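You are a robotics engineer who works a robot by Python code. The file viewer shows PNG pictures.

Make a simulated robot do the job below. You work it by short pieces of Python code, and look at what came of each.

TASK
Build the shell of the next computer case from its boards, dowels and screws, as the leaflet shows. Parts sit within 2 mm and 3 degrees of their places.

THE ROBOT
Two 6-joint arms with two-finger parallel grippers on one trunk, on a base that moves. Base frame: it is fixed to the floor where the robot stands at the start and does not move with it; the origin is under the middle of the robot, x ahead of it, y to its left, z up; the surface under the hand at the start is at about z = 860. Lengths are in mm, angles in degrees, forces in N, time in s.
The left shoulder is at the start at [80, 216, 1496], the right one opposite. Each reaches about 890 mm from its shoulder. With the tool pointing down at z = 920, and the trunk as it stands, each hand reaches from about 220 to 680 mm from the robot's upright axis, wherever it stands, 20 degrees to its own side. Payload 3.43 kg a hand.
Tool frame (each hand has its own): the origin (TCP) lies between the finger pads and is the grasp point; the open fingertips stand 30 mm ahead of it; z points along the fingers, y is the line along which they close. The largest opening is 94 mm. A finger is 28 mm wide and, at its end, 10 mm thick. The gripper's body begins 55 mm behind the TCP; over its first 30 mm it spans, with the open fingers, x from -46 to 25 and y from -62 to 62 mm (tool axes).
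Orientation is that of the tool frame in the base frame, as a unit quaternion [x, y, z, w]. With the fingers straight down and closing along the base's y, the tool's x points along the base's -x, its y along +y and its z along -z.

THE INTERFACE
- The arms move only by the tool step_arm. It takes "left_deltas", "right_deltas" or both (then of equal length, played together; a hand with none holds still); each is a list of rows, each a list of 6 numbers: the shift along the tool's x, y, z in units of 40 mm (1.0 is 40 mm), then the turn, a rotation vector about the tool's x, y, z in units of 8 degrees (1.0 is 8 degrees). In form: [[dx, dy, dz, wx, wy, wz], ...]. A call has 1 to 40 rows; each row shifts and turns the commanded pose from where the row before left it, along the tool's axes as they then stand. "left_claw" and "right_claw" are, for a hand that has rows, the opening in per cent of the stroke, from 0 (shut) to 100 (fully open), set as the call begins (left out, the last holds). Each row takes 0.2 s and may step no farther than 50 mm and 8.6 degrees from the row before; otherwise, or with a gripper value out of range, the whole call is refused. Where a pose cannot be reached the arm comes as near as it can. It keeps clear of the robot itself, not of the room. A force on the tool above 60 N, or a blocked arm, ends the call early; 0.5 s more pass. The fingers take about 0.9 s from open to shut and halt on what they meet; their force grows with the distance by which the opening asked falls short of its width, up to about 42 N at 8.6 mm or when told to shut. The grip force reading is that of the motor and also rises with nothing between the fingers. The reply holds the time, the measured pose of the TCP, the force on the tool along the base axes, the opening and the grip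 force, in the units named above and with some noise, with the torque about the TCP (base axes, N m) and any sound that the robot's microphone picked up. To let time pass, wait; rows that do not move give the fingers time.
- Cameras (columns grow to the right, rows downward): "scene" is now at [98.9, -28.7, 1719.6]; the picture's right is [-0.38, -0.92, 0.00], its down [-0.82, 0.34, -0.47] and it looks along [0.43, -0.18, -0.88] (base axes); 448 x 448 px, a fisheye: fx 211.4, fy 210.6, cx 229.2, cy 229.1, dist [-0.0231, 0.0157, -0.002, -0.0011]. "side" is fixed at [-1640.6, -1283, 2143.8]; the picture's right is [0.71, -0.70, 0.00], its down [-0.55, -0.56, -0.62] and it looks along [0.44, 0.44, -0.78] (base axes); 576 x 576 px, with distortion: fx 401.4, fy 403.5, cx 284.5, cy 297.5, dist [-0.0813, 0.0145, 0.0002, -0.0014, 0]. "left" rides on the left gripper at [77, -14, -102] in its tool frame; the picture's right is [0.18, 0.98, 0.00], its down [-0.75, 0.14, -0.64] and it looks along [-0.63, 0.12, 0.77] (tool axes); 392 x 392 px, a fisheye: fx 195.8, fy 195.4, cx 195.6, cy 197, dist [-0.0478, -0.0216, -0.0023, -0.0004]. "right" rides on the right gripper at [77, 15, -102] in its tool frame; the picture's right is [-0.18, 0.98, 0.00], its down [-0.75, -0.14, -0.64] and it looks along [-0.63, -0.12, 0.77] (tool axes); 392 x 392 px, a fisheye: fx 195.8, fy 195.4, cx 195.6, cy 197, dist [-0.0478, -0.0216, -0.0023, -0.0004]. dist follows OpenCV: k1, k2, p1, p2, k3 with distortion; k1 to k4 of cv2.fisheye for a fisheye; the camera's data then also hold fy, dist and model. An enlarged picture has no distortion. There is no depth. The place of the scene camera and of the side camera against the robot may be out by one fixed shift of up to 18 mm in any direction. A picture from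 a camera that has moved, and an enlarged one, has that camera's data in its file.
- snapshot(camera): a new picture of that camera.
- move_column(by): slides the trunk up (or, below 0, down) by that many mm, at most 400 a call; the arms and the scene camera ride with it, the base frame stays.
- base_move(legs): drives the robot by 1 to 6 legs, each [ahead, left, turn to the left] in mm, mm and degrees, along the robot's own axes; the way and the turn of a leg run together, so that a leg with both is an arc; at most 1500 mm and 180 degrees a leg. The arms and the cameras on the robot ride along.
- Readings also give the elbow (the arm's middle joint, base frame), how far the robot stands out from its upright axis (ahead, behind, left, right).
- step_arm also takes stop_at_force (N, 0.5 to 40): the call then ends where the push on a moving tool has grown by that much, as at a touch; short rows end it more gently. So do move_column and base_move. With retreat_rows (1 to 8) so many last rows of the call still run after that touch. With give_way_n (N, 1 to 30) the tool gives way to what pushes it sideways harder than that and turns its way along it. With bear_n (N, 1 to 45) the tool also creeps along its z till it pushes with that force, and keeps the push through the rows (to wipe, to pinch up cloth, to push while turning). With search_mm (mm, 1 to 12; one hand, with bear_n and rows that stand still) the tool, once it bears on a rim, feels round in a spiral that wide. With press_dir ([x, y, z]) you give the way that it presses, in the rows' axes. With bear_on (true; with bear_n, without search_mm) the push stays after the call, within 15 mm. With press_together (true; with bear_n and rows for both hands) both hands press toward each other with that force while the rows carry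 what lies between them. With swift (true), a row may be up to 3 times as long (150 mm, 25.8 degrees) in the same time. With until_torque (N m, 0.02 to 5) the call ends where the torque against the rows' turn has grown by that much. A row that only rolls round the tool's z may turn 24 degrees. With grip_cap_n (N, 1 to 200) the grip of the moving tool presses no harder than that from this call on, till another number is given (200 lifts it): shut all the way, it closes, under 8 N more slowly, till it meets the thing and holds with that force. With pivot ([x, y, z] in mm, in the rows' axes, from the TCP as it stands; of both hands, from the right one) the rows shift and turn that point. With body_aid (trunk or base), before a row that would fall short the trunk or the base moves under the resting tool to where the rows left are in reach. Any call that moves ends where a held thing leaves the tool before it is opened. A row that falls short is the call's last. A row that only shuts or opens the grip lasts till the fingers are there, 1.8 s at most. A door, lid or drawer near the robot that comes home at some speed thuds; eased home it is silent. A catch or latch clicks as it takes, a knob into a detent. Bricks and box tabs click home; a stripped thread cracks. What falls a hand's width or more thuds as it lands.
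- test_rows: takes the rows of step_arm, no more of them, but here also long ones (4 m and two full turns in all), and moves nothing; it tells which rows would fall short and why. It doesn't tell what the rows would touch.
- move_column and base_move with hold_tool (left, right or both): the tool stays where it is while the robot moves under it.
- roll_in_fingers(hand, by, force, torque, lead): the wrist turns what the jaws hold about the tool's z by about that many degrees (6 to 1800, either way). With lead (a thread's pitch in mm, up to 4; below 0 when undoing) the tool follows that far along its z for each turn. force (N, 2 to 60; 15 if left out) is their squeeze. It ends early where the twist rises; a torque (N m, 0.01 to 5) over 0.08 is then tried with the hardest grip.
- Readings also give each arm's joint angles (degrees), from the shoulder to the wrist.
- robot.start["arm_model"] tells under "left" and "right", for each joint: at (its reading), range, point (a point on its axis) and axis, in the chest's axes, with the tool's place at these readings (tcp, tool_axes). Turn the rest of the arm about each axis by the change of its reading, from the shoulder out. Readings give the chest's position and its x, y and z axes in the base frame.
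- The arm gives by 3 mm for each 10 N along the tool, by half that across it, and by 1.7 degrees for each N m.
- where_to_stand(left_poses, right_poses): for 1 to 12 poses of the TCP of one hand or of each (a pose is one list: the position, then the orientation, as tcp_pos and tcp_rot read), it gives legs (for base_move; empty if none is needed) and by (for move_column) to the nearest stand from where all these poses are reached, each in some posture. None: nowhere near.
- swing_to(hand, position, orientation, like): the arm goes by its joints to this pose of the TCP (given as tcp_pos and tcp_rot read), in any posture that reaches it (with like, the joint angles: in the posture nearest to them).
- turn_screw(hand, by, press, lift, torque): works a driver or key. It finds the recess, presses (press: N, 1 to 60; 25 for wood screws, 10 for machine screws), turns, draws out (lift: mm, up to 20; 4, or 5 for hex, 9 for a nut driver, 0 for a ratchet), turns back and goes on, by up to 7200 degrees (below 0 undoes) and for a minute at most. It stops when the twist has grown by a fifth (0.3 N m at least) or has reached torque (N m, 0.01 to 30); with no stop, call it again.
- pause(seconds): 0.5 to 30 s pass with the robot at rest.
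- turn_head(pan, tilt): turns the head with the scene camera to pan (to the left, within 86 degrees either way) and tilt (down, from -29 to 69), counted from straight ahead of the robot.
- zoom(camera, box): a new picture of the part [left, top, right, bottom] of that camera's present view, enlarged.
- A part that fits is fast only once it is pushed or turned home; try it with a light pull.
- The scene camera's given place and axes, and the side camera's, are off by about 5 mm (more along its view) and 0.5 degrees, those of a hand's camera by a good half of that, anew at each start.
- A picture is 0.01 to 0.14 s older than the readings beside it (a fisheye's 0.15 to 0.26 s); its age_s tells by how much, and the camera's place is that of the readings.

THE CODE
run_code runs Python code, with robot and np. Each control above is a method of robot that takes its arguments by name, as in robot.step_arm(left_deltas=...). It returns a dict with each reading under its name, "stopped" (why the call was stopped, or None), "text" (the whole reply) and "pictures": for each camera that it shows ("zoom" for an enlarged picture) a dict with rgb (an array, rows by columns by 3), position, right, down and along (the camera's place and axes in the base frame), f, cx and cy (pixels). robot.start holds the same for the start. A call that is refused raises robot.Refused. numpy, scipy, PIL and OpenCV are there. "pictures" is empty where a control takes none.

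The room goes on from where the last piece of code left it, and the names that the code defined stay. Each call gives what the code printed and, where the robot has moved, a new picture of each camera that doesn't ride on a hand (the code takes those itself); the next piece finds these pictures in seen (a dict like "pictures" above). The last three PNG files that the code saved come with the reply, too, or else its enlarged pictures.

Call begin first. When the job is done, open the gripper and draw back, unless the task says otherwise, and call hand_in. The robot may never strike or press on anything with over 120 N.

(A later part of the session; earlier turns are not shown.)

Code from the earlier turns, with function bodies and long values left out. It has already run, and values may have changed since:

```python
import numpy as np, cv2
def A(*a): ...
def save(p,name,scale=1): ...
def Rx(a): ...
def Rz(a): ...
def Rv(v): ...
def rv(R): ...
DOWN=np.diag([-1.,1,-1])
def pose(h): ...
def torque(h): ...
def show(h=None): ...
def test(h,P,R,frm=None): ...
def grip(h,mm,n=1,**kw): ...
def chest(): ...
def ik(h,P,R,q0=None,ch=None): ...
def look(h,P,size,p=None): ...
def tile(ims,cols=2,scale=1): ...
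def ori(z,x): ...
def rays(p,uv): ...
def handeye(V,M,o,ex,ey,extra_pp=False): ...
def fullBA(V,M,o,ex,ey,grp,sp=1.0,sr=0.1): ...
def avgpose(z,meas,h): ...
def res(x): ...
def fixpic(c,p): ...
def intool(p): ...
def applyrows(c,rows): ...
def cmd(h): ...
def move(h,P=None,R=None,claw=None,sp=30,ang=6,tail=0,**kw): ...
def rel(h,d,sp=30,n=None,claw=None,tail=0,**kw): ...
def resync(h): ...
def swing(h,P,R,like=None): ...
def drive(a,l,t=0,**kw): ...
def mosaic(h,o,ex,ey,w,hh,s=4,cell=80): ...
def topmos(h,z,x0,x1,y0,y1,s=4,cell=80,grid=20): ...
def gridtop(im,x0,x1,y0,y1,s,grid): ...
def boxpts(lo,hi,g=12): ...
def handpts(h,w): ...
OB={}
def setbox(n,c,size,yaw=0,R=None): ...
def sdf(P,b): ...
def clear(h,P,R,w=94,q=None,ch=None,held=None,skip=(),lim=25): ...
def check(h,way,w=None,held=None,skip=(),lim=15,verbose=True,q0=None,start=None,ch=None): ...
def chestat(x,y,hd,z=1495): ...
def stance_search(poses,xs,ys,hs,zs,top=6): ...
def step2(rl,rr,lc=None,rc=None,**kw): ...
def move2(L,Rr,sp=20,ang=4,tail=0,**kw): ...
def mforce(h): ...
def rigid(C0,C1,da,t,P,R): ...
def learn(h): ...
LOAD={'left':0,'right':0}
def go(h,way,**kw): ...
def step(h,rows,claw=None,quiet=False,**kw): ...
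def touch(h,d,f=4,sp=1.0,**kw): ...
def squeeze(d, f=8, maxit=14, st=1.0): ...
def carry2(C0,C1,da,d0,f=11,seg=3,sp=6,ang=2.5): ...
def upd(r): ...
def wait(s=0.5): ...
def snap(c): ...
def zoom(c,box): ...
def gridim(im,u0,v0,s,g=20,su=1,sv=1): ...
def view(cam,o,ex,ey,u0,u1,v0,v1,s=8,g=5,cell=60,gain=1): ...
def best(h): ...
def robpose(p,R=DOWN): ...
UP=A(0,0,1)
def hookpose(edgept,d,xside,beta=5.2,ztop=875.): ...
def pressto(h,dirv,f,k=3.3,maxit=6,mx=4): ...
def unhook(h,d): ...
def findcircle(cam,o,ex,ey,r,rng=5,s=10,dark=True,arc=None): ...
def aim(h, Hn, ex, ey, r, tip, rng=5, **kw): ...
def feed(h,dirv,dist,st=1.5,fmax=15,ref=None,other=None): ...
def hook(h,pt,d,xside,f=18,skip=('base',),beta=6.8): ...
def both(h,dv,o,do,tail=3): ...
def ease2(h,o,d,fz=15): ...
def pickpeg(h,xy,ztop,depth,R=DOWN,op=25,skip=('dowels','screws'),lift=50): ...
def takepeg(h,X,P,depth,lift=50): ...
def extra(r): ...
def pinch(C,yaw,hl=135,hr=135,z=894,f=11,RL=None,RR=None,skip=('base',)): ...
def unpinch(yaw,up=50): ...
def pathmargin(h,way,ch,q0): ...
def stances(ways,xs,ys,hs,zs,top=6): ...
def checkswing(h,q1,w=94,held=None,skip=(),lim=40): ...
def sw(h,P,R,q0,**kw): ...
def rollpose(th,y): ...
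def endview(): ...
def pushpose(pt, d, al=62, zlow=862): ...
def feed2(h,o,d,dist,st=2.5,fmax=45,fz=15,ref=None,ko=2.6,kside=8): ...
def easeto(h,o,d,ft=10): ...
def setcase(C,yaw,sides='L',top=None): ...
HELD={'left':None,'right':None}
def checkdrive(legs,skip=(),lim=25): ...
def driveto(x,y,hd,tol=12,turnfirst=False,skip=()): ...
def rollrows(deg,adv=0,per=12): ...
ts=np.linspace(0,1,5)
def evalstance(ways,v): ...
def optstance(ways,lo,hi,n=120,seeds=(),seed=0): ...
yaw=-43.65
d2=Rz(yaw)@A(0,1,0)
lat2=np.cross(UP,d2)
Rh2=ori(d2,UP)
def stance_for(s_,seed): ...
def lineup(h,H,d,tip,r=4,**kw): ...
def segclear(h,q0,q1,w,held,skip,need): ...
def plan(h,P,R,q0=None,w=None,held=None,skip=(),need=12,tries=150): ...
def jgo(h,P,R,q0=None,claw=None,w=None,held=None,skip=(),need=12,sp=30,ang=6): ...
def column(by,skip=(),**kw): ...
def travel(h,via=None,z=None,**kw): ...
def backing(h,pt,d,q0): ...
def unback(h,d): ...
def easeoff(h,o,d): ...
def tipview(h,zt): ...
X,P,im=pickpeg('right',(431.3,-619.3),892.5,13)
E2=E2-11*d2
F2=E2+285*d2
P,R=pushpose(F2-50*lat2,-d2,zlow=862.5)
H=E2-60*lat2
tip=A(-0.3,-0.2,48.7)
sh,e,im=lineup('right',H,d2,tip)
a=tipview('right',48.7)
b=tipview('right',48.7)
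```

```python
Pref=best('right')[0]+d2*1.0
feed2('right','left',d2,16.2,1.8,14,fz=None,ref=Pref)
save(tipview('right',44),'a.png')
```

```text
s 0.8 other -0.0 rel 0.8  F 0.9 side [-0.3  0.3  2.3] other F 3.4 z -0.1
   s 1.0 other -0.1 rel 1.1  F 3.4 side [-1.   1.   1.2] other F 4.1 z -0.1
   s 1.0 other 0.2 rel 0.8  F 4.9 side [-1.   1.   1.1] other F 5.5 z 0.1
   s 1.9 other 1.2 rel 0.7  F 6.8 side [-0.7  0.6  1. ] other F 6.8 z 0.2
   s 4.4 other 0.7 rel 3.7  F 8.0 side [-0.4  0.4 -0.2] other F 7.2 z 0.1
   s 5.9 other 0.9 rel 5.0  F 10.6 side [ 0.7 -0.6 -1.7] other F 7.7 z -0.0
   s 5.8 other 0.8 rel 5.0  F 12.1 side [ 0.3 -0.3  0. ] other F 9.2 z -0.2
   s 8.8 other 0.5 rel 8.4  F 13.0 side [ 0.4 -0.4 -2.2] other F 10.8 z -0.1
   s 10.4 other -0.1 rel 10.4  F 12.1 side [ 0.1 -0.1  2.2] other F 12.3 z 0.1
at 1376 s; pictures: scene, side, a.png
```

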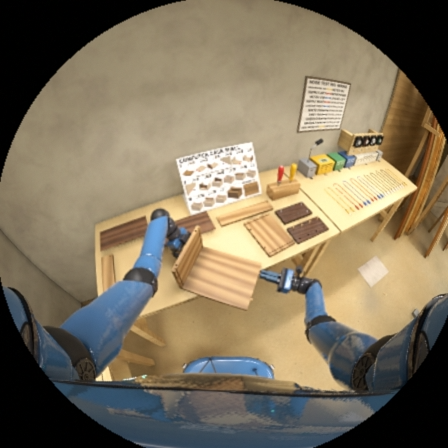

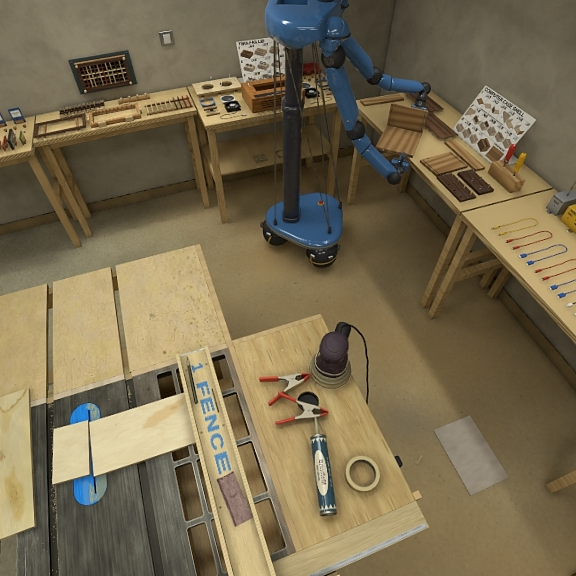

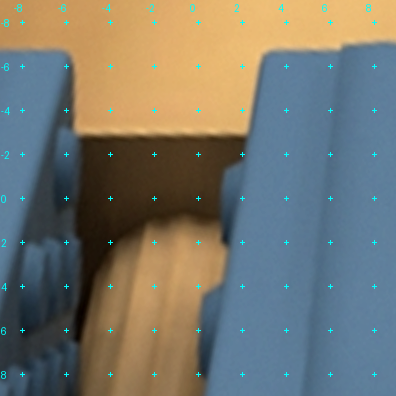

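```python
easeoff('right','left',d2)
grip('right',13,n=2); rel('right',-d2*19,sp=6,tail=1); grip('right',0)
feed2('right','left',d2,50,2.5,39,fz=None,ref=Pref+18.5*d2)
feed2('right','left',d2,20,1.6,47.5,fz=None,ref=Pref+18.5*d2)
easeoff('right','left',d2)
rel('right',-d2*22,sp=5)
go('right',[(H-d2*55+A(0,0,40),Rh2),(H-d2*45+A(0,0,65),ori(d2-UP*1.0,d2+UP))],claw=0,w=30); grip('right',94)
b=view('right',A(E2[0],E2[1],867.5),-lat2,-d2,0,120,-15,20,s=8,gain=1.3)
save(b,'a.png'); show()
```

```text
eased [-0.9 -0.3  0.9] [1.7 1.9 0.4]
   s -24.7 other 0.1 rel -24.8  F 2.6 side [-0.   0.  -0.4] other F 3.9 z -0.2
   s -23.6 other 0.1 rel -23.8  F 6.9 side [ 0.2 -0.2  0.4] other F 7.3 z -0.2
   s -22.2 other -0.2 rel -22.0  F 12.9 side [ 0.  -0.   0.3] other F 10.8 z 0.1
   s -21.4 other -0.2 rel -21.2  F 17.1 side [-0.4  0.3  0.6] other F 14.8 z 0.3
   s -20.5 other 0.3 rel -20.8  F 20.4 side [ 0.2 -0.1 -0.6] other F 18.9 z -0.0
   s -18.9 other 0.1 rel -19.0  F 23.2 side [ 0.9 -0.9 -0.9] other F 22.0 z 0.0
   s -16.8 other 0.6 rel -17.4  F 25.6 side [-0.3  0.2 -0.5] other F 24.9 z -0.5
   s -16.2 other 0.5 rel -16.7  F 29.5 side [ 0.6 -0.5 -0.7] other F 28.9 z 0.1
   s -13.6 other 1.1 rel -14.7  F 32.1 side [ 0.6 -0.6 -2.2] other F 31.8 z 0.2
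   s -13.1 other 1.0 rel -14.1  F 36.0 side [ 0.5 -0.5 -2. ] other F 35.3 z -0.4
   s -11.8 other 0.4 rel -12.2  F 37.6 side [-0.4  0.4  1.7] other F 35.8 z -0.5
   s -10.8 other 0.7 rel -11.6  F 40.1 side [-0.   0.   0.8] other F 38.9 z -0.5
   s -7.4 other 1.2 rel -8.7  F 39.6 side [-0.2  0.2 -3.5] other F 39.2 z 0.5
   s -8.0 other 1.2 rel -9.1  F 41.6 side [ 2.8 -2.7  2.2] other F 40.4 z 0.4
   s -7.4 other 1.2 rel -8.6  F 43.7 side [ 0.9 -0.8  4.4] other F 41.2 z 0.7
   s -6.5 other 1.4 rel -7.8  F 45.6 side [ 1.3 -1.2  3. ] other F 43.1 z 0.4
   s -5.5 other 1.5 rel -7.1  F 46.1 side [ 0.9 -0.8  0.1] other F 45.6 z 0.1
   s -3.0 other 1.7 rel -4.7  F 46.6 side [-1.   0.9 -1. ] other F 47.9 z -0.4
   s -3.2 other 1.8 rel -5.0  F 48.3 side [-0.2  0.2  4.5] other F 48.5 z 0.1
  eased [-1.  -1.1 -0.7] [ 2.3  2.1 -0.2]
  right path margin 21, end [ 13.   7.  95.  45. -94. 102.] {}
left P [562.9  47.3 894.3] x [ 0.608  0.644 -0.465] z [-0.321 -0.336 -0.886] F [ 2.4  2.4 -0.2] T [ 0.04 -0.06  0.13] w 94.1 g 0.1 q [   5   39   44   25  -95 -114]
right P [ 324.7 -219.6  932.8] x [0.486 0.51  0.709] z [ 0.49   0.513 -0.705] F [0.2 0.5 0.3] T [-0.   -0.01  0.01] w 93.9 g 0.0 q [ 13   7  95  45 -94 102]
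at 1412 s; pictures: scene, side, a.png
```

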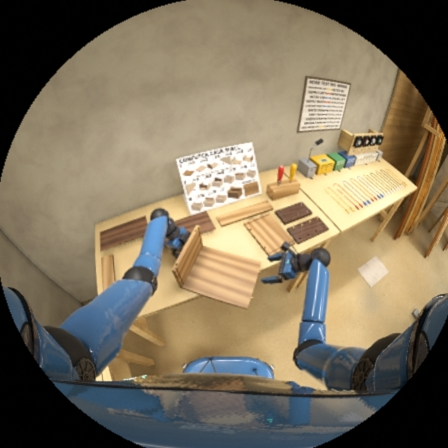

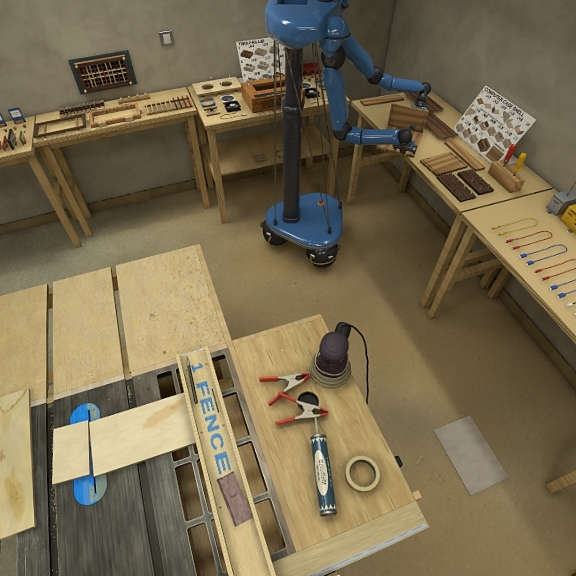

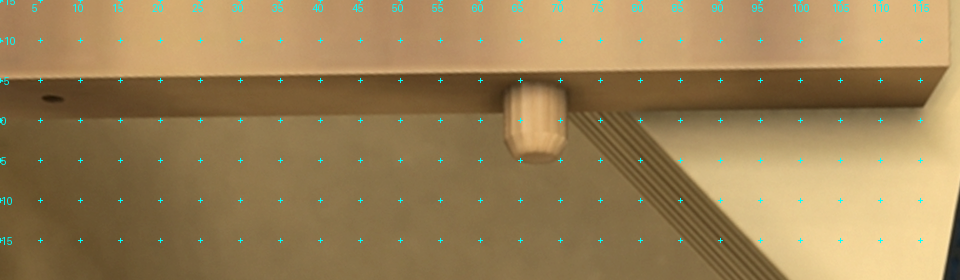

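```python
E2=E2+2.7*d2-6.6*lat2; yaw=-42.85; d2=Rz(yaw)@A(0,1,0); lat2=np.cross(UP,d2); C0=E2+135*d2; F2=E2+285*d2; setcase(C0,yaw); print(C0)
unback('left',d2); travel('left',z=1085); travel('right',z=1085); column(92)
C1=A(504,-54,867.5); d=-d2
Pp,Rp=pushpose(C0-150*d,d,zlow=863); Pr,Rr=A(*(C0+144*d)[:2],894),Rz(yaw)@DOWN
W1=[('left',[rigid(C0,C1,-yaw,t,Pp,Rp) for t in ts],[[-10,28,46,25,-87,-118]]),('right',[rigid(C0,C1,-yaw,t,Pr,Rr) for t in ts],[[0,-15,100,0,-90,34]])]
v=optstance(W1,[-100,-100,-30,1498],[20,160,20,1498],40,[(10,125,-10,1498)])
```

```text
[410.81 -49.35 867.5 ]
  left path margin 16, end [   7.   41.   45.   25.  -99. -115.] {'tips-table': 15.0}
  jgo left 3 pts; q [ -0.  -4. 136.  -0. -88.   0.] err [-1.1 -0.1 -0.3]
  jgo right 2 pts; q [ -1.  -3. 136.  -0. -88.   0.] err [ 0.3 -1.3  0.9]
  chest [ -67.94  150.25 1493.4 ] None 
margin 25 [  20.  114.   -8. 1498.] [(array([ -11.,   27.,   49.,   26.,  -88., -117.]), array([ -7.,   6.,  79.,  28., -79., -79.])), (array([  2., -17., 106.,   0., -89.,  33.]), array([  3.,  15.,  71.,   0., -86., -11.]))]
at 1428 s; pictures: scene, side
```

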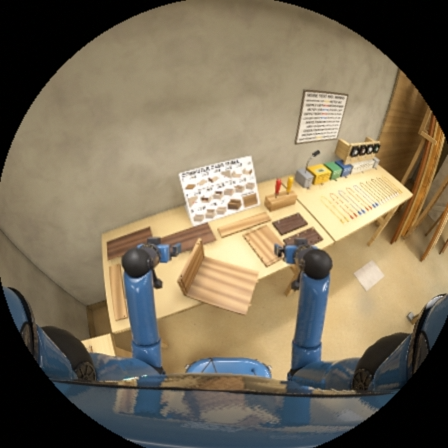

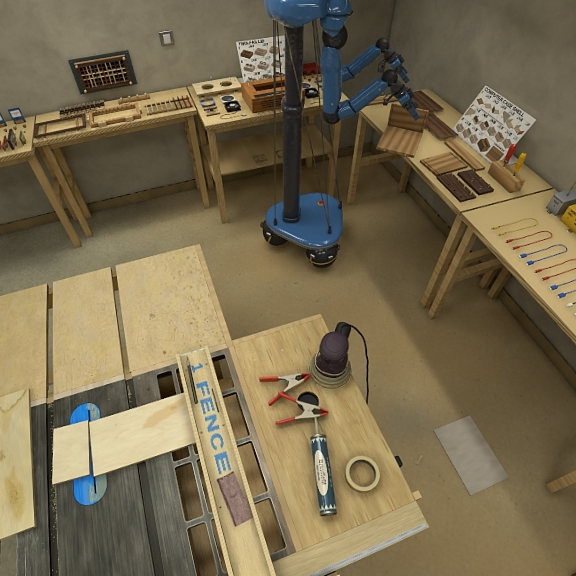

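```python
setbox('sideR',[523,-336.9,867.5],[220,150,15],4.5)
driveto(10,114,-8)
jgo('left',Pp-d*28+A(0,0,25),Rp,[-11,27,49,26,-88,-117],claw=100); go('left',[(Pp-d*8,Rp)],sp=8,stop_at_force=6)
jgo('right',Pr+d*8+A(0,0,45),Rr,[2,-17,106,0,-89,33],claw=0); go('right',[(Pr+d*8,Rr)],sp=8,stop_at_force=6)
move2((Pp-d*2.5,Rp),(Pr+d*2.5,Rr),sp=2,tail=3); squeeze(d,13)
carry2(C0,C1,-yaw+1.0,d,f=14,seg=3); show()
yaw=0; d=A(0,-1,0); setcase(C1,yaw)
move2((cmd('left')[0]-d*12,cmd('left')[1]),(cmd('right')[0]+d*12,cmd('right')[1]),sp=2,tail=1)
rel('right',[0,0,60],sp=12); unback('left',-d); travel('left')
go('right',[(A(540,-215,1010),DOWN)],claw=100)
a=topmos('right',875,380,630,-215,-160,s=4,grid=10); b=topmos('right',867.5,380,630,-215,-160,s=4,grid=10); save(tile([a,b],2),'a.png')
```

```text
base [  8.6 107.4  -7.7]
  jgo left 2 pts; q [  -8.   30.   50.   25.  -92. -119.] err [-0.2 -1.  -1.2]
  left path margin 25, end [ -10.   29.   45.   25.  -88. -119.] {'tips-table': 3.0, 'tips-sideL': 8.0}
  jgo right 2 pts; q [  2. -17. 115.  -0. -98.  32.] err [-2.   2.3 -0.2]
  right path margin 21, end [  2. -16. 106.   0. -90.  32.] {'tips-base': 7.0}
  squeeze 7 [ 6.   6.3 -0.4] [-8.5 -8.4  2.7] gap 319.4
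  squeeze 0 [4.7 8.8 0.2] [-6.  -9.4  1.4] gap 319.5
  squeeze 0 [ 2.6 10.9 -0. ] [ -3.6 -11.7  -1.6] gap 319.8
  squeeze 2 [ 0.1 10.2  0. ] [  0.2 -10.6  -1.7] gap 318.4
left P [501.9 121.5 896.4] x [-0.01   0.888 -0.46 ] z [-0.001 -0.46  -0.888] F [-0.1 10.1  1. ] T [ 0.23 -0.02 -0.18] w 94.1 g 0.0 q [ -6   7  79  27 -80 -79]
right P [ 508.3 -196.8  895.2] x [-1.    -0.011  0.003] z [-0.003 -0.015 -1.   ] F [  0.6 -10.6  -2.6] T [-0.27 -0.01 -0.01] w 0.0 g 32.5 q [  2  17  69  -1 -86 -11]
  left path margin 29, end [ -1.   5.  86.  28. -86. -81.] {}
  jgo left 2 pts; q [ -0.  -8. 131.  -0. -79.   0.] err [0.1 0.8 0.6]
  right path margin 11, end [   4.   23.   81.    0. -104.  -12.] {}
at 1469 s; pictures: scene, side, a.png
```

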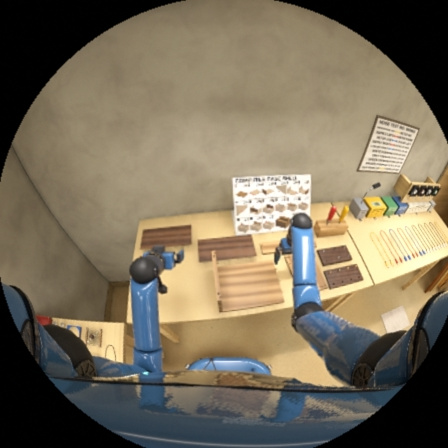

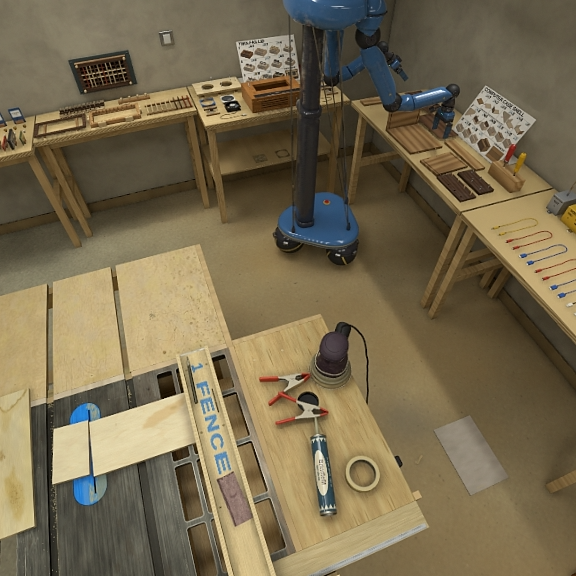

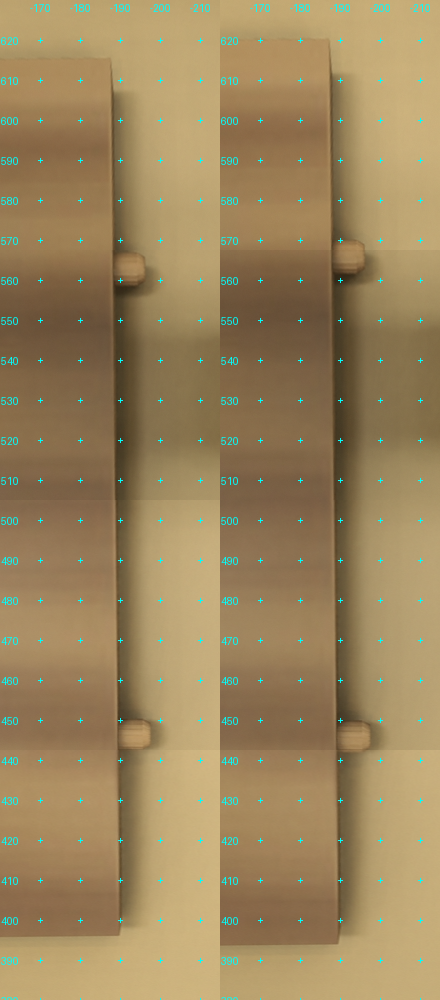

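```python
oR=A(506,-188.6,867.5); yaw=0.52; setcase(A(504.8,-53.6,0),yaw)
travel('right'); driveto(10,-90,0)
ds=Rz(4.5)@A(1,0,0); Fs=A(632.8,-328.3,867.5)
P,R=hookpose(Fs,ds,-1,6.0); print(R.round(2))
jgo('right',P+4*ds+A(0,0,40),R,[10,25,60,0,-90,-100],claw=100)
a=topmos('right',875,610,680,-420,-240,s=4,grid=10); save(a,'a.png')
```

```text
jgo right 2 pts; q [  0.  -7. 131.   0. -79.  -0.] err [ 1.  -0.2  0.6]
  base [ 11.2 -88.8  -0.3]
[[ 0.08 -0.99 -0.1 ]
 [-1.   -0.08 -0.01]
 [ 0.    0.1  -0.99]]
  jgo right 2 pts; q [  2.  30.  58.  -1. -93. -97.] err [ 0.2 -1.2  1.2]
at 1480 s; pictures: scene, side, a.png
```

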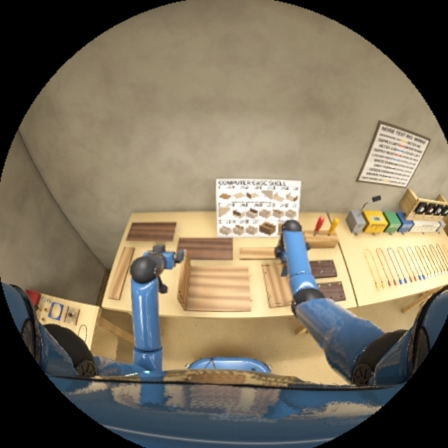

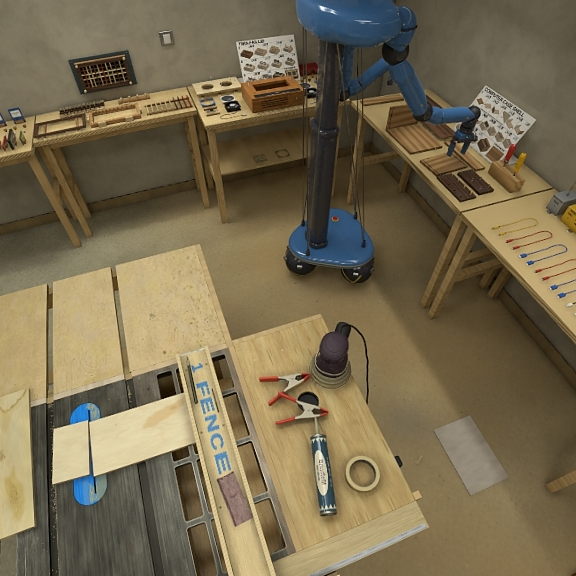

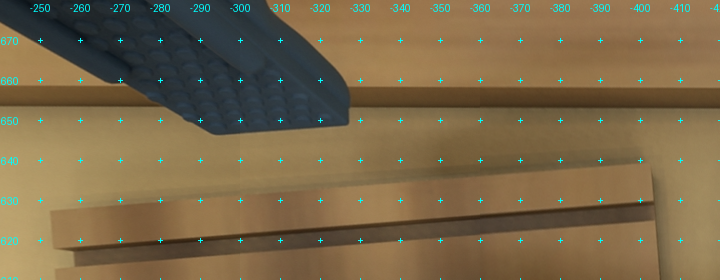

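```python
go('right',[(P+4.5*ds+A(0,0,2),R)],sp=6,skip=('sideR',),stop_at_force=6)
move('right',P-0.5*ds+A(0,0,2),R,sp=1.5,tail=3); pressto('right',-UP,3.5,k=5,mx=1.5)
for i in range(4):
    rel('right',-ds*28,sp=5,tail=3); print(mforce('right')); 
    if abs(mforce('right')[2]-3.5)>2.5: pressto('right',-UP,3.5,k=5,mx=1.5)
rel('right',UP*2); rel('right',5*ds,sp=2); rel('right',UP*50,sp=10)
setbox('sideR',A(523.6,-336.9,867.5)-112.5*ds,[220,150,15],4.5)
go('right',[([440,-345,990],DOWN)])
im=topmos('right',875,280,540,-450,-250,s=3.5,cell=65); save(im,'a.png')
```

```text
right path margin 26, end [  2.  32.  46.  -1. -84. -97.] {'tips-railR': 8.6, 'tips-table': 6.2}
  press right [0.2 0.1 3.4] [ 588.6 -332.4  900.8]
[ 2.48 -0.21  5.15]
[2.15 0.28 3.56]
[ 1.99 -0.11  3.69]
[ 2.52 -0.02  3.88]
  right path margin 7, end [   6.    1.  108.    0. -108.   -6.] {}
at 1503 s; pictures: scene, side, a.png
```

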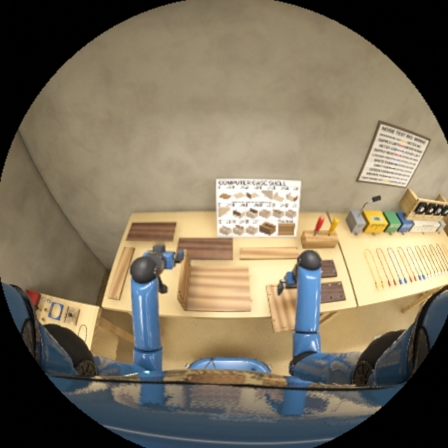

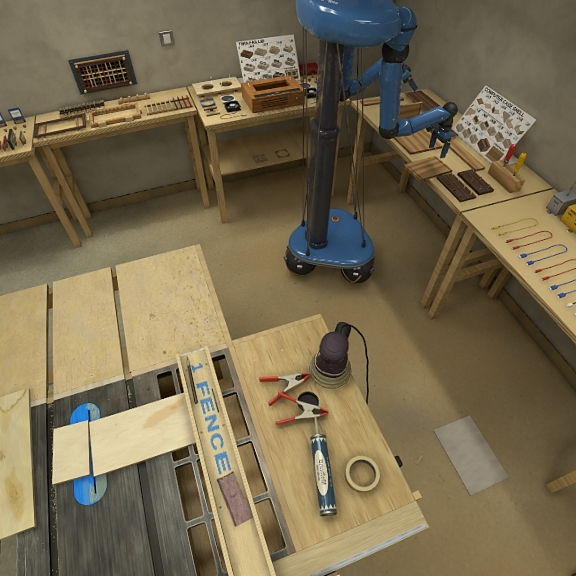

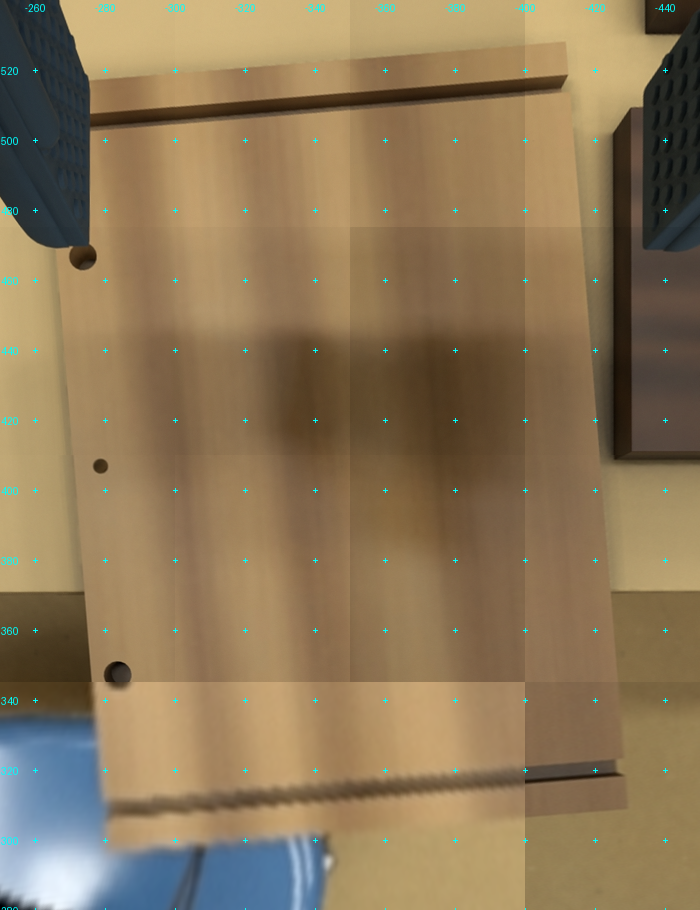

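```python
Cs0=A(412.6,-345.8,867.5); ds=Rz(4.77)@A(1,0,0); setbox('sideR',Cs0,[220,150,15],4.77)
Rc=ori(ds,[0,-1,0]); Pc=Cs0-77.8*ds; Ppre=Pc-85*ds
Ru=Rz(0.52)@ori([1,0,0],UP); Pend=oR+Rz(0.52)@A(-77.8,-18.5,67.5)
way=[(Ppre,Rc),(Pc,Rc),(Pc+A(60,10,25),Rc),(A(400,-270,955),Ru),(Pend,Ru),(Pend+A(-85,0,0),Ru)]
v=optstance([('right',way,[[-47,-30,88,-116,-55,40],[-47,-30,88,116,-55,-40]])],[-200,-350,-15,1380],[-60,-150,15,1450],50,[(-110,-230,0,1400)])
```

```text
margin 38 [-102. -336.    2. 1404.] [(array([ -69.,  -19.,   81., -102.,  -69.,   30.]), array([-64.,   6.,  70., -96., -66., -75.]))]
at 1503 s; pictures: none, as the robot has not moved
```

```python
print(evalstance([('right',way,[[-47,-30,88,-116,-55,40]])],(-150,-280,0,1400))[0])
travel('right',z=1170); travel('left',z=1170); driveto(-150,-280,0); column(1400-chest()[0][2])
q,e=ik('right',Ppre+A(0,0,100),Rc,[-55,-28,100,-100,-55,20]); print(q,e,checkswing('right',q))
P0,R0=cmd('right'); mid=((P0+Ppre+A(0,0,100))/2,R0@Rv(rv(R0.T@Rc)/2))
print(check('right',[(Ppre+A(0,0,100),Rc),(Ppre,Rc)],w=94))
print(test('right',Pc,Rc,[(Ppre+A(0,0,100),Rc),(Ppre,Rc)]))
```

```text
24.990905844126917
  jgo right 2 pts; q [ -1.  -3. 135.  -0. -87.   0.] err [ 0.3  0.4 -1.1]
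  jgo left 2 pts; q [  0.  -3. 136.   0. -87.  -0.] err [-0.4 -1.   0.4]
  base [-154.9 -282.1   -0.3]
  chest [-151.27 -279.45 1400.7 ] None 
  swing [ -0.  -3. 135.  -0. -87.   0.] -> [ -45.  -28.  107. -102.  -41.   16.] zmin 968 {}
[ -45.42  -27.81  107.05 -102.46  -41.35   16.4 ] 1.3546249822595994e-12 True
  right path margin 11, end [ -45.  -21.   83. -119.  -48.   39.] {}
True
every row is in reach
at 1511 s; pictures: scene, side
```

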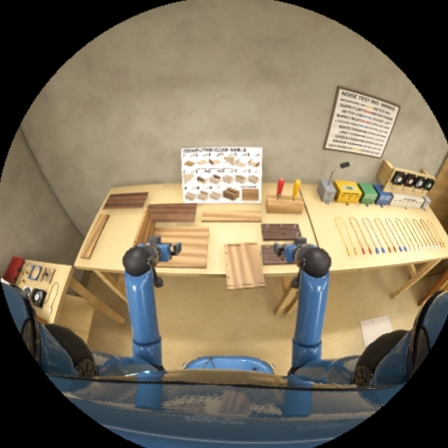

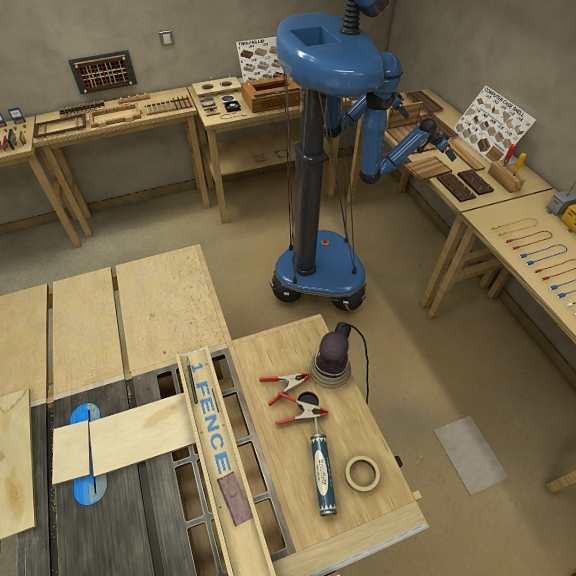

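```python
go('right',[(Ppre+A(0,0,100),Rc),(Ppre,Rc)],claw=55,w=94,tail=2); show('right')
ls=np.cross(UP,ds)
a=view('right',Cs0-110*ds,-ls,-UP,-90,90,-25,25,s=5,g=10); save(a,'a.png'); print(best('right')[0]-Ppre)
```

```text
right path margin 11, end [ -45.  -21.   83. -119.  -48.   39.] {}
right P [ 250.4 -359.1  869. ] x [ 0.083 -0.997 -0.   ] z [ 0.997  0.083 -0.003] F [ 0.1  0.4 -1. ] T [0.03 0.   0.  ] w 51.8 g 0.1 q [ -46  -21   83 -118  -48   39]
[0.58 1.06 1.98]
at 1516 s; pictures: scene, side, a.png
```

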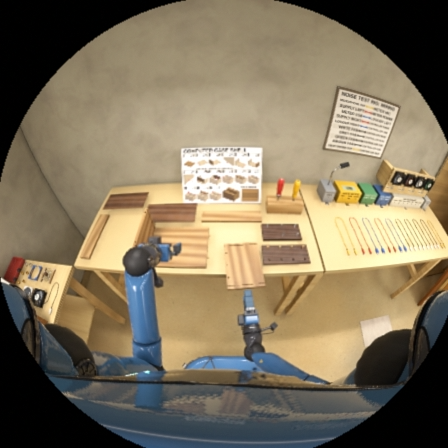

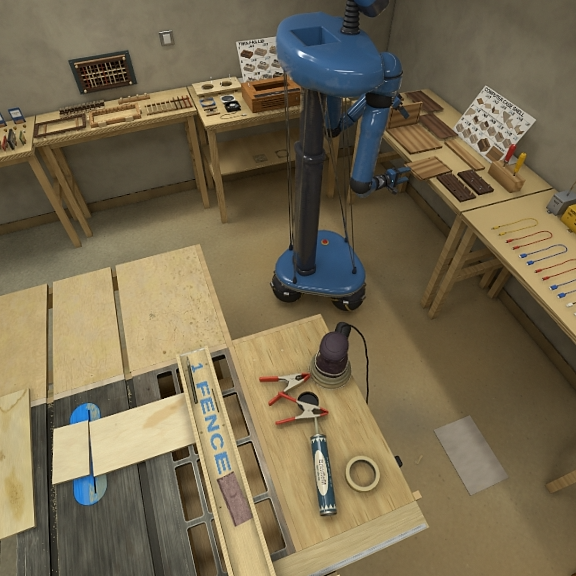

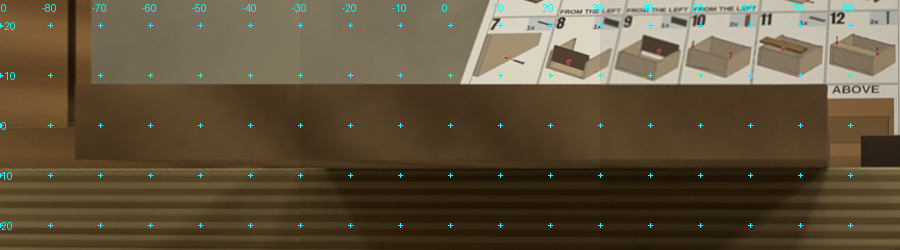

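```python
rel('right',[0,0,-1.2]); c=cmd('right')
go('right',[(c[0]+84.5*ds,c[1])],sp=8,stop_at_force=6,skip=('sideR',))
grip('right',0,n=2); wait(); show('right'); Pg,Rg=best('right')
rel('right',[0,0,25],sp=3,tail=1); wait(); show('right')
del OB['sideR']; LOAD['right']=4
sideT=Rg.T@(Cs0-Pg); sideT[1]=0; print(sideT)
held=boxpts(sideT-A(75,7.5,110),sideT+A(75,7.5,110),15); HELD['right']=held
def rollpose(th,y): return A(400,y,860+22+75*np.sin(np.radians(th))+7.5*np.cos(np.radians(th))),Rz(4.77-4.25*th/90)@Rx(-th)@ori([1,0,0],[0,-1,0])
go('right',[rollpose(0,-338),rollpose(15,-333),rollpose(30,-325),rollpose(45,-312),rollpose(60,-298),rollpose(75,-280),rollpose(90,-262)],held=held,sp=10,ang=3)
Cs=oR+Rz(0.52)@A(0,-18.7,67.5); Ps=Cs-Ru@sideT
go('right',[(Ps+A(0,-12,22),Ru),(Ps+A(0,0,14),Ru)],held=held,sp=8,ang=3); show('right')
setbox('sideR',Cs+A(0,0,7),[220,15,164],0.52)
```

```text
right path margin 34, end [ -32.  -11.   75. -130.  -36.   46.] {'tips-table': 4.4}
right P [ 334.7 -350.9  867.7] x [ 0.084 -0.996  0.   ] z [ 0.996  0.084 -0.002] F [-2.5 -0.3  2.5] T [0.07 0.03 0.04] w 19.5 g 42.0 q [ -32  -11   75 -130  -36   46]
right P [ 335.4 -351.1  891.5] x [ 0.083 -0.997  0.003] z [ 0.997  0.083 -0.002] F [ 0.7 -0.5 -3. ] T [-0.02  0.26 -0.03] w 19.5 g 42.0 q [ -32  -13   82 -125  -34   40]
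[ 1.14  0.   77.36]
  right path margin 34, end [ -41.    1.   80. -100.  -41.  -77.] {'tips-table': 9.8, 'fingers-table': 4.8, 'held-dowels': 13.6}
  right path margin 61, end [ -44.   12.   66. -103.  -45.  -72.] {'held-table': 14.0, 'held-base': 11.2}
right P [ 429.5 -208.   947.4] x [ 0.003 -0.001  1.   ] z [ 1.     0.011 -0.003] F [-1.6 -0.1 -4.3] T [ 0.    0.26 -0.02] w 19.5 g 42.3 q [ -44   12   66 -103  -45  -72]
at 1537 s; pictures: scene, side
```

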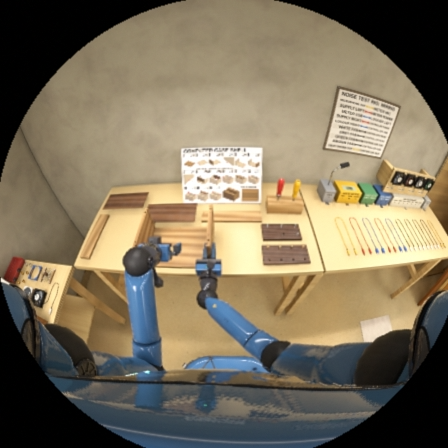

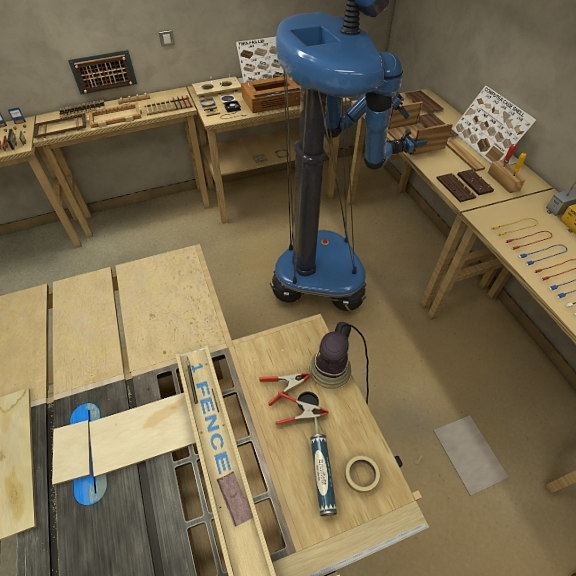

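```python
jgo('left',[500,-132,985],ori([0.2,-0.3,-1],[0,1,0]),[-5,25,86,15,-97,-80],claw=100)
ex=Rz(0.52)@A(1,0,0); ey=Rz(0.52)@A(0,1,0); o=oR
touch('right',[0,0,-18],2.5,sp=0.7); wait(); print(mforce('right'),torque('right'))
a=view('left',o-ey*11,-ex,-UP,-120,120,-30,10,s=5,g=10,gain=1.2)
b=view('left',o+UP*7.5,-ex,ey,-120,120,-15,15,s=5,g=10,gain=1.2)
print(snap('left')['position']-o); save(np.vstack([a,b]),'a.png')
```

```text
jgo left 2 pts; q [ -1.  31.  78.  16. -98. -87.] err [-0.6 -0.2  0.5]
  touch right stopped in row 23  [ 430.2 -206.5  934.9] [-0.1 -1.   0.3] 
[-0.23 -1.23  0.32] [-0.07  0.37  0.  ]
[-34.69 153.3  190.12]
at 1547 s; pictures: scene, side, a.png
```

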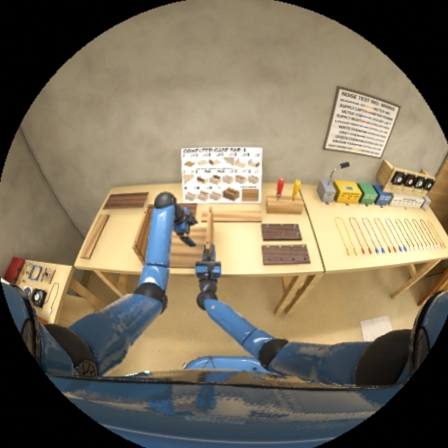

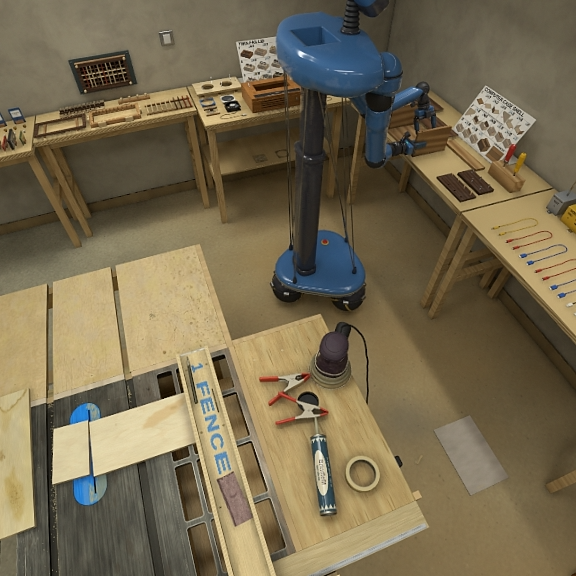

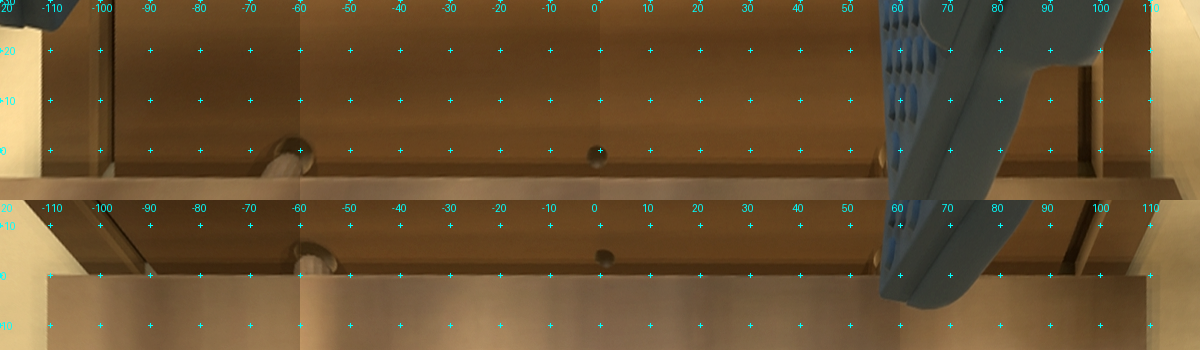

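```python
feed('right',ey,5,1.0,4.5)
a=view('left',o-ey*6.5,-ex,-UP,-120,120,-30,10,s=5,g=10,gain=1.2)
b=view('left',o+UP*7.5,-ex,ey,-120,120,-15,15,s=5,g=10,gain=1.2)
save(np.vstack([a,b]),'a.png')
```

```text
s -0.1 (cmd -0.5) F along 1.2 Ftool [ 0.8  1.2 -0.1] T [ 0.04 -0.42 -0.03] 
   s 1.5 (cmd 0.5) F along 1.4 Ftool [1.2 1.4 0.4] T [ 0.01 -0.38 -0.09] 
   s 1.6 (cmd 1.5) F along 1.9 Ftool [1.3 1.9 0.9] T [ 0.06 -0.35 -0.12] 
   s 3.3 (cmd 2.5) F along 1.2 Ftool [ 1.2  1.2 -0.5] T [ 0.12 -0.53 -0.05] 
   s 3.8 (cmd 3.5) F along 1.0 Ftool [-1.2  1.   1. ] T [-0.3   0.51 -0.01]
at 1553 s; pictures: scene, side, a.png
```

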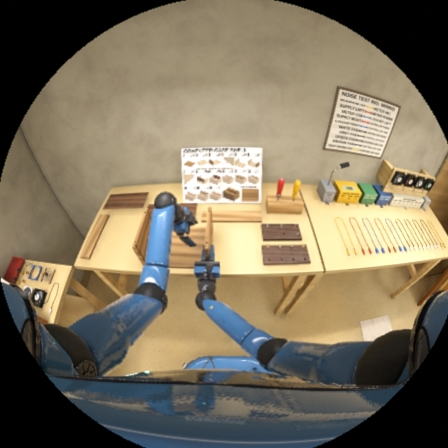

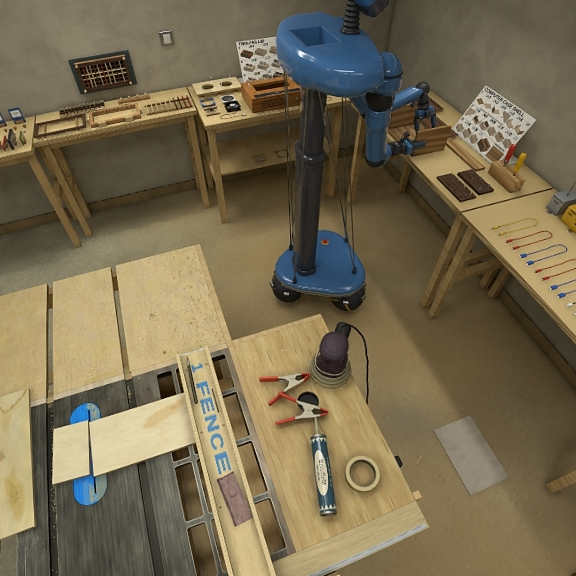

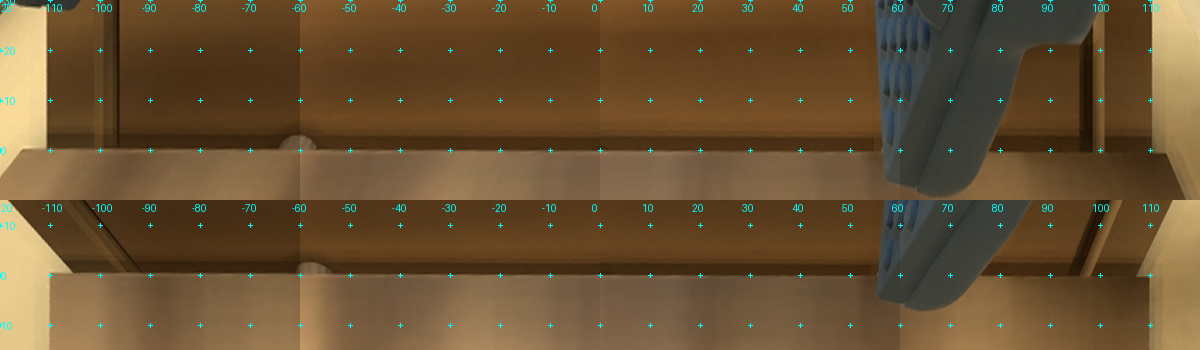

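```python
grip('right',24,n=2); grip('right',40,n=1); LOAD['right']=0; HELD['right']=None; show('right')
setbox('sideR',o-ey*13+A(0,0,67.5),[220,15,150],0.52)
go('right',[(cmd('right')[0]-85*ex,cmd('right')[1])],sp=8)
go('left',[([490,-110,1045],ori([0.5,-0.2,-1],[-0.3,1,0]))]); travel('left',z=1085)
go('right',[([320,-330,960],ori([1,0.1,-0.3],[0,0,1]))]); travel('right',z=1085)
column(95); driveto(-30,-55,0)
Pp,Rp=pushpose(o-ey*20.5,ey)
backing('left',o+ey*285,ey,[5,20,60,28,-85,-95])
jgo('right',Pp-ey*28+A(0,0,25),Rp,[5,20,60,28,-85,-95],claw=100); go('right',[(Pp-ey*6,Rp)],sp=5); show()
save(look('scene',A(504,-54,900),420),'a.png',2)
```

```text
right P [ 428.9 -201.9  934.7] x [-0.003  0.002  1.   ] z [1.    0.007 0.003] F [ 0.5 -0.6  0.2] T [ 0.02  0.01 -0.04] w 40.0 g 0.0 q [ -45   13   61 -106  -46  -68]
  right path margin 53, end [-54.   3.  74. -99. -54. -74.] {'tips-sideR': 11.8, 'fingers-sideR': 11.8}
  left path margin 18, end [ -1.  24.  99.  10. -96. -72.] {}
  jgo left 2 pts; q [ -0.  -3. 137.  -0. -89.   0.] err [-0.3  0.9  2. ]
  right path margin 38, end [ -37.  -17.  109.  -57.  -36. -119.] {}
  jgo right 2 pts; q [  0.  -3. 137.   0. -89.  -0.] err [-2.6 -0.   1.7]
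  chest [-152.02 -279.24 1496.  ] None 
  base [-27.4 -48.   -0.5]
  jgo left 3 pts; q [  10.   17.   70.   28.  -92. -100.] err [-0.6 -0.9  1.7]
  left path margin 27, end [   8.   17.   64.   28.  -86. -100.] {'tips-table': 2.5, 'tips-sideL': 6.0}
  backing at -1.7 [ 0.2  1.7 -0.4]
  jgo right 3 pts; q [  11.   19.   66.   28.  -91. -103.] err [-1.   0.1  0.2]
  right path margin 26, end [   9.   19.   61.   28.  -86. -103.] {'tips-table': 2.0, 'tips-sideR': 6.0}
left P [503.8 121.2 894.6] x [-0.008  0.883 -0.469] z [ 0.002 -0.469 -0.883] F [-0.5  2.1 -0.7] T [ 0.08 -0.02 -0.03] w 94.1 g 0.0 q [  7  17  64  28 -85 -99]
right P [ 507.1 -242.9  895.5] x [ 0.005 -0.882 -0.471] z [ 0.002  0.471 -0.882] F [-0.1 -0.4 -0.2] T [0.03 0.05 0.01] w 94.0 g 0.0 q [   9   19   61   28  -86 -103]
at 1594 s; pictures: scene, side, a.png
```

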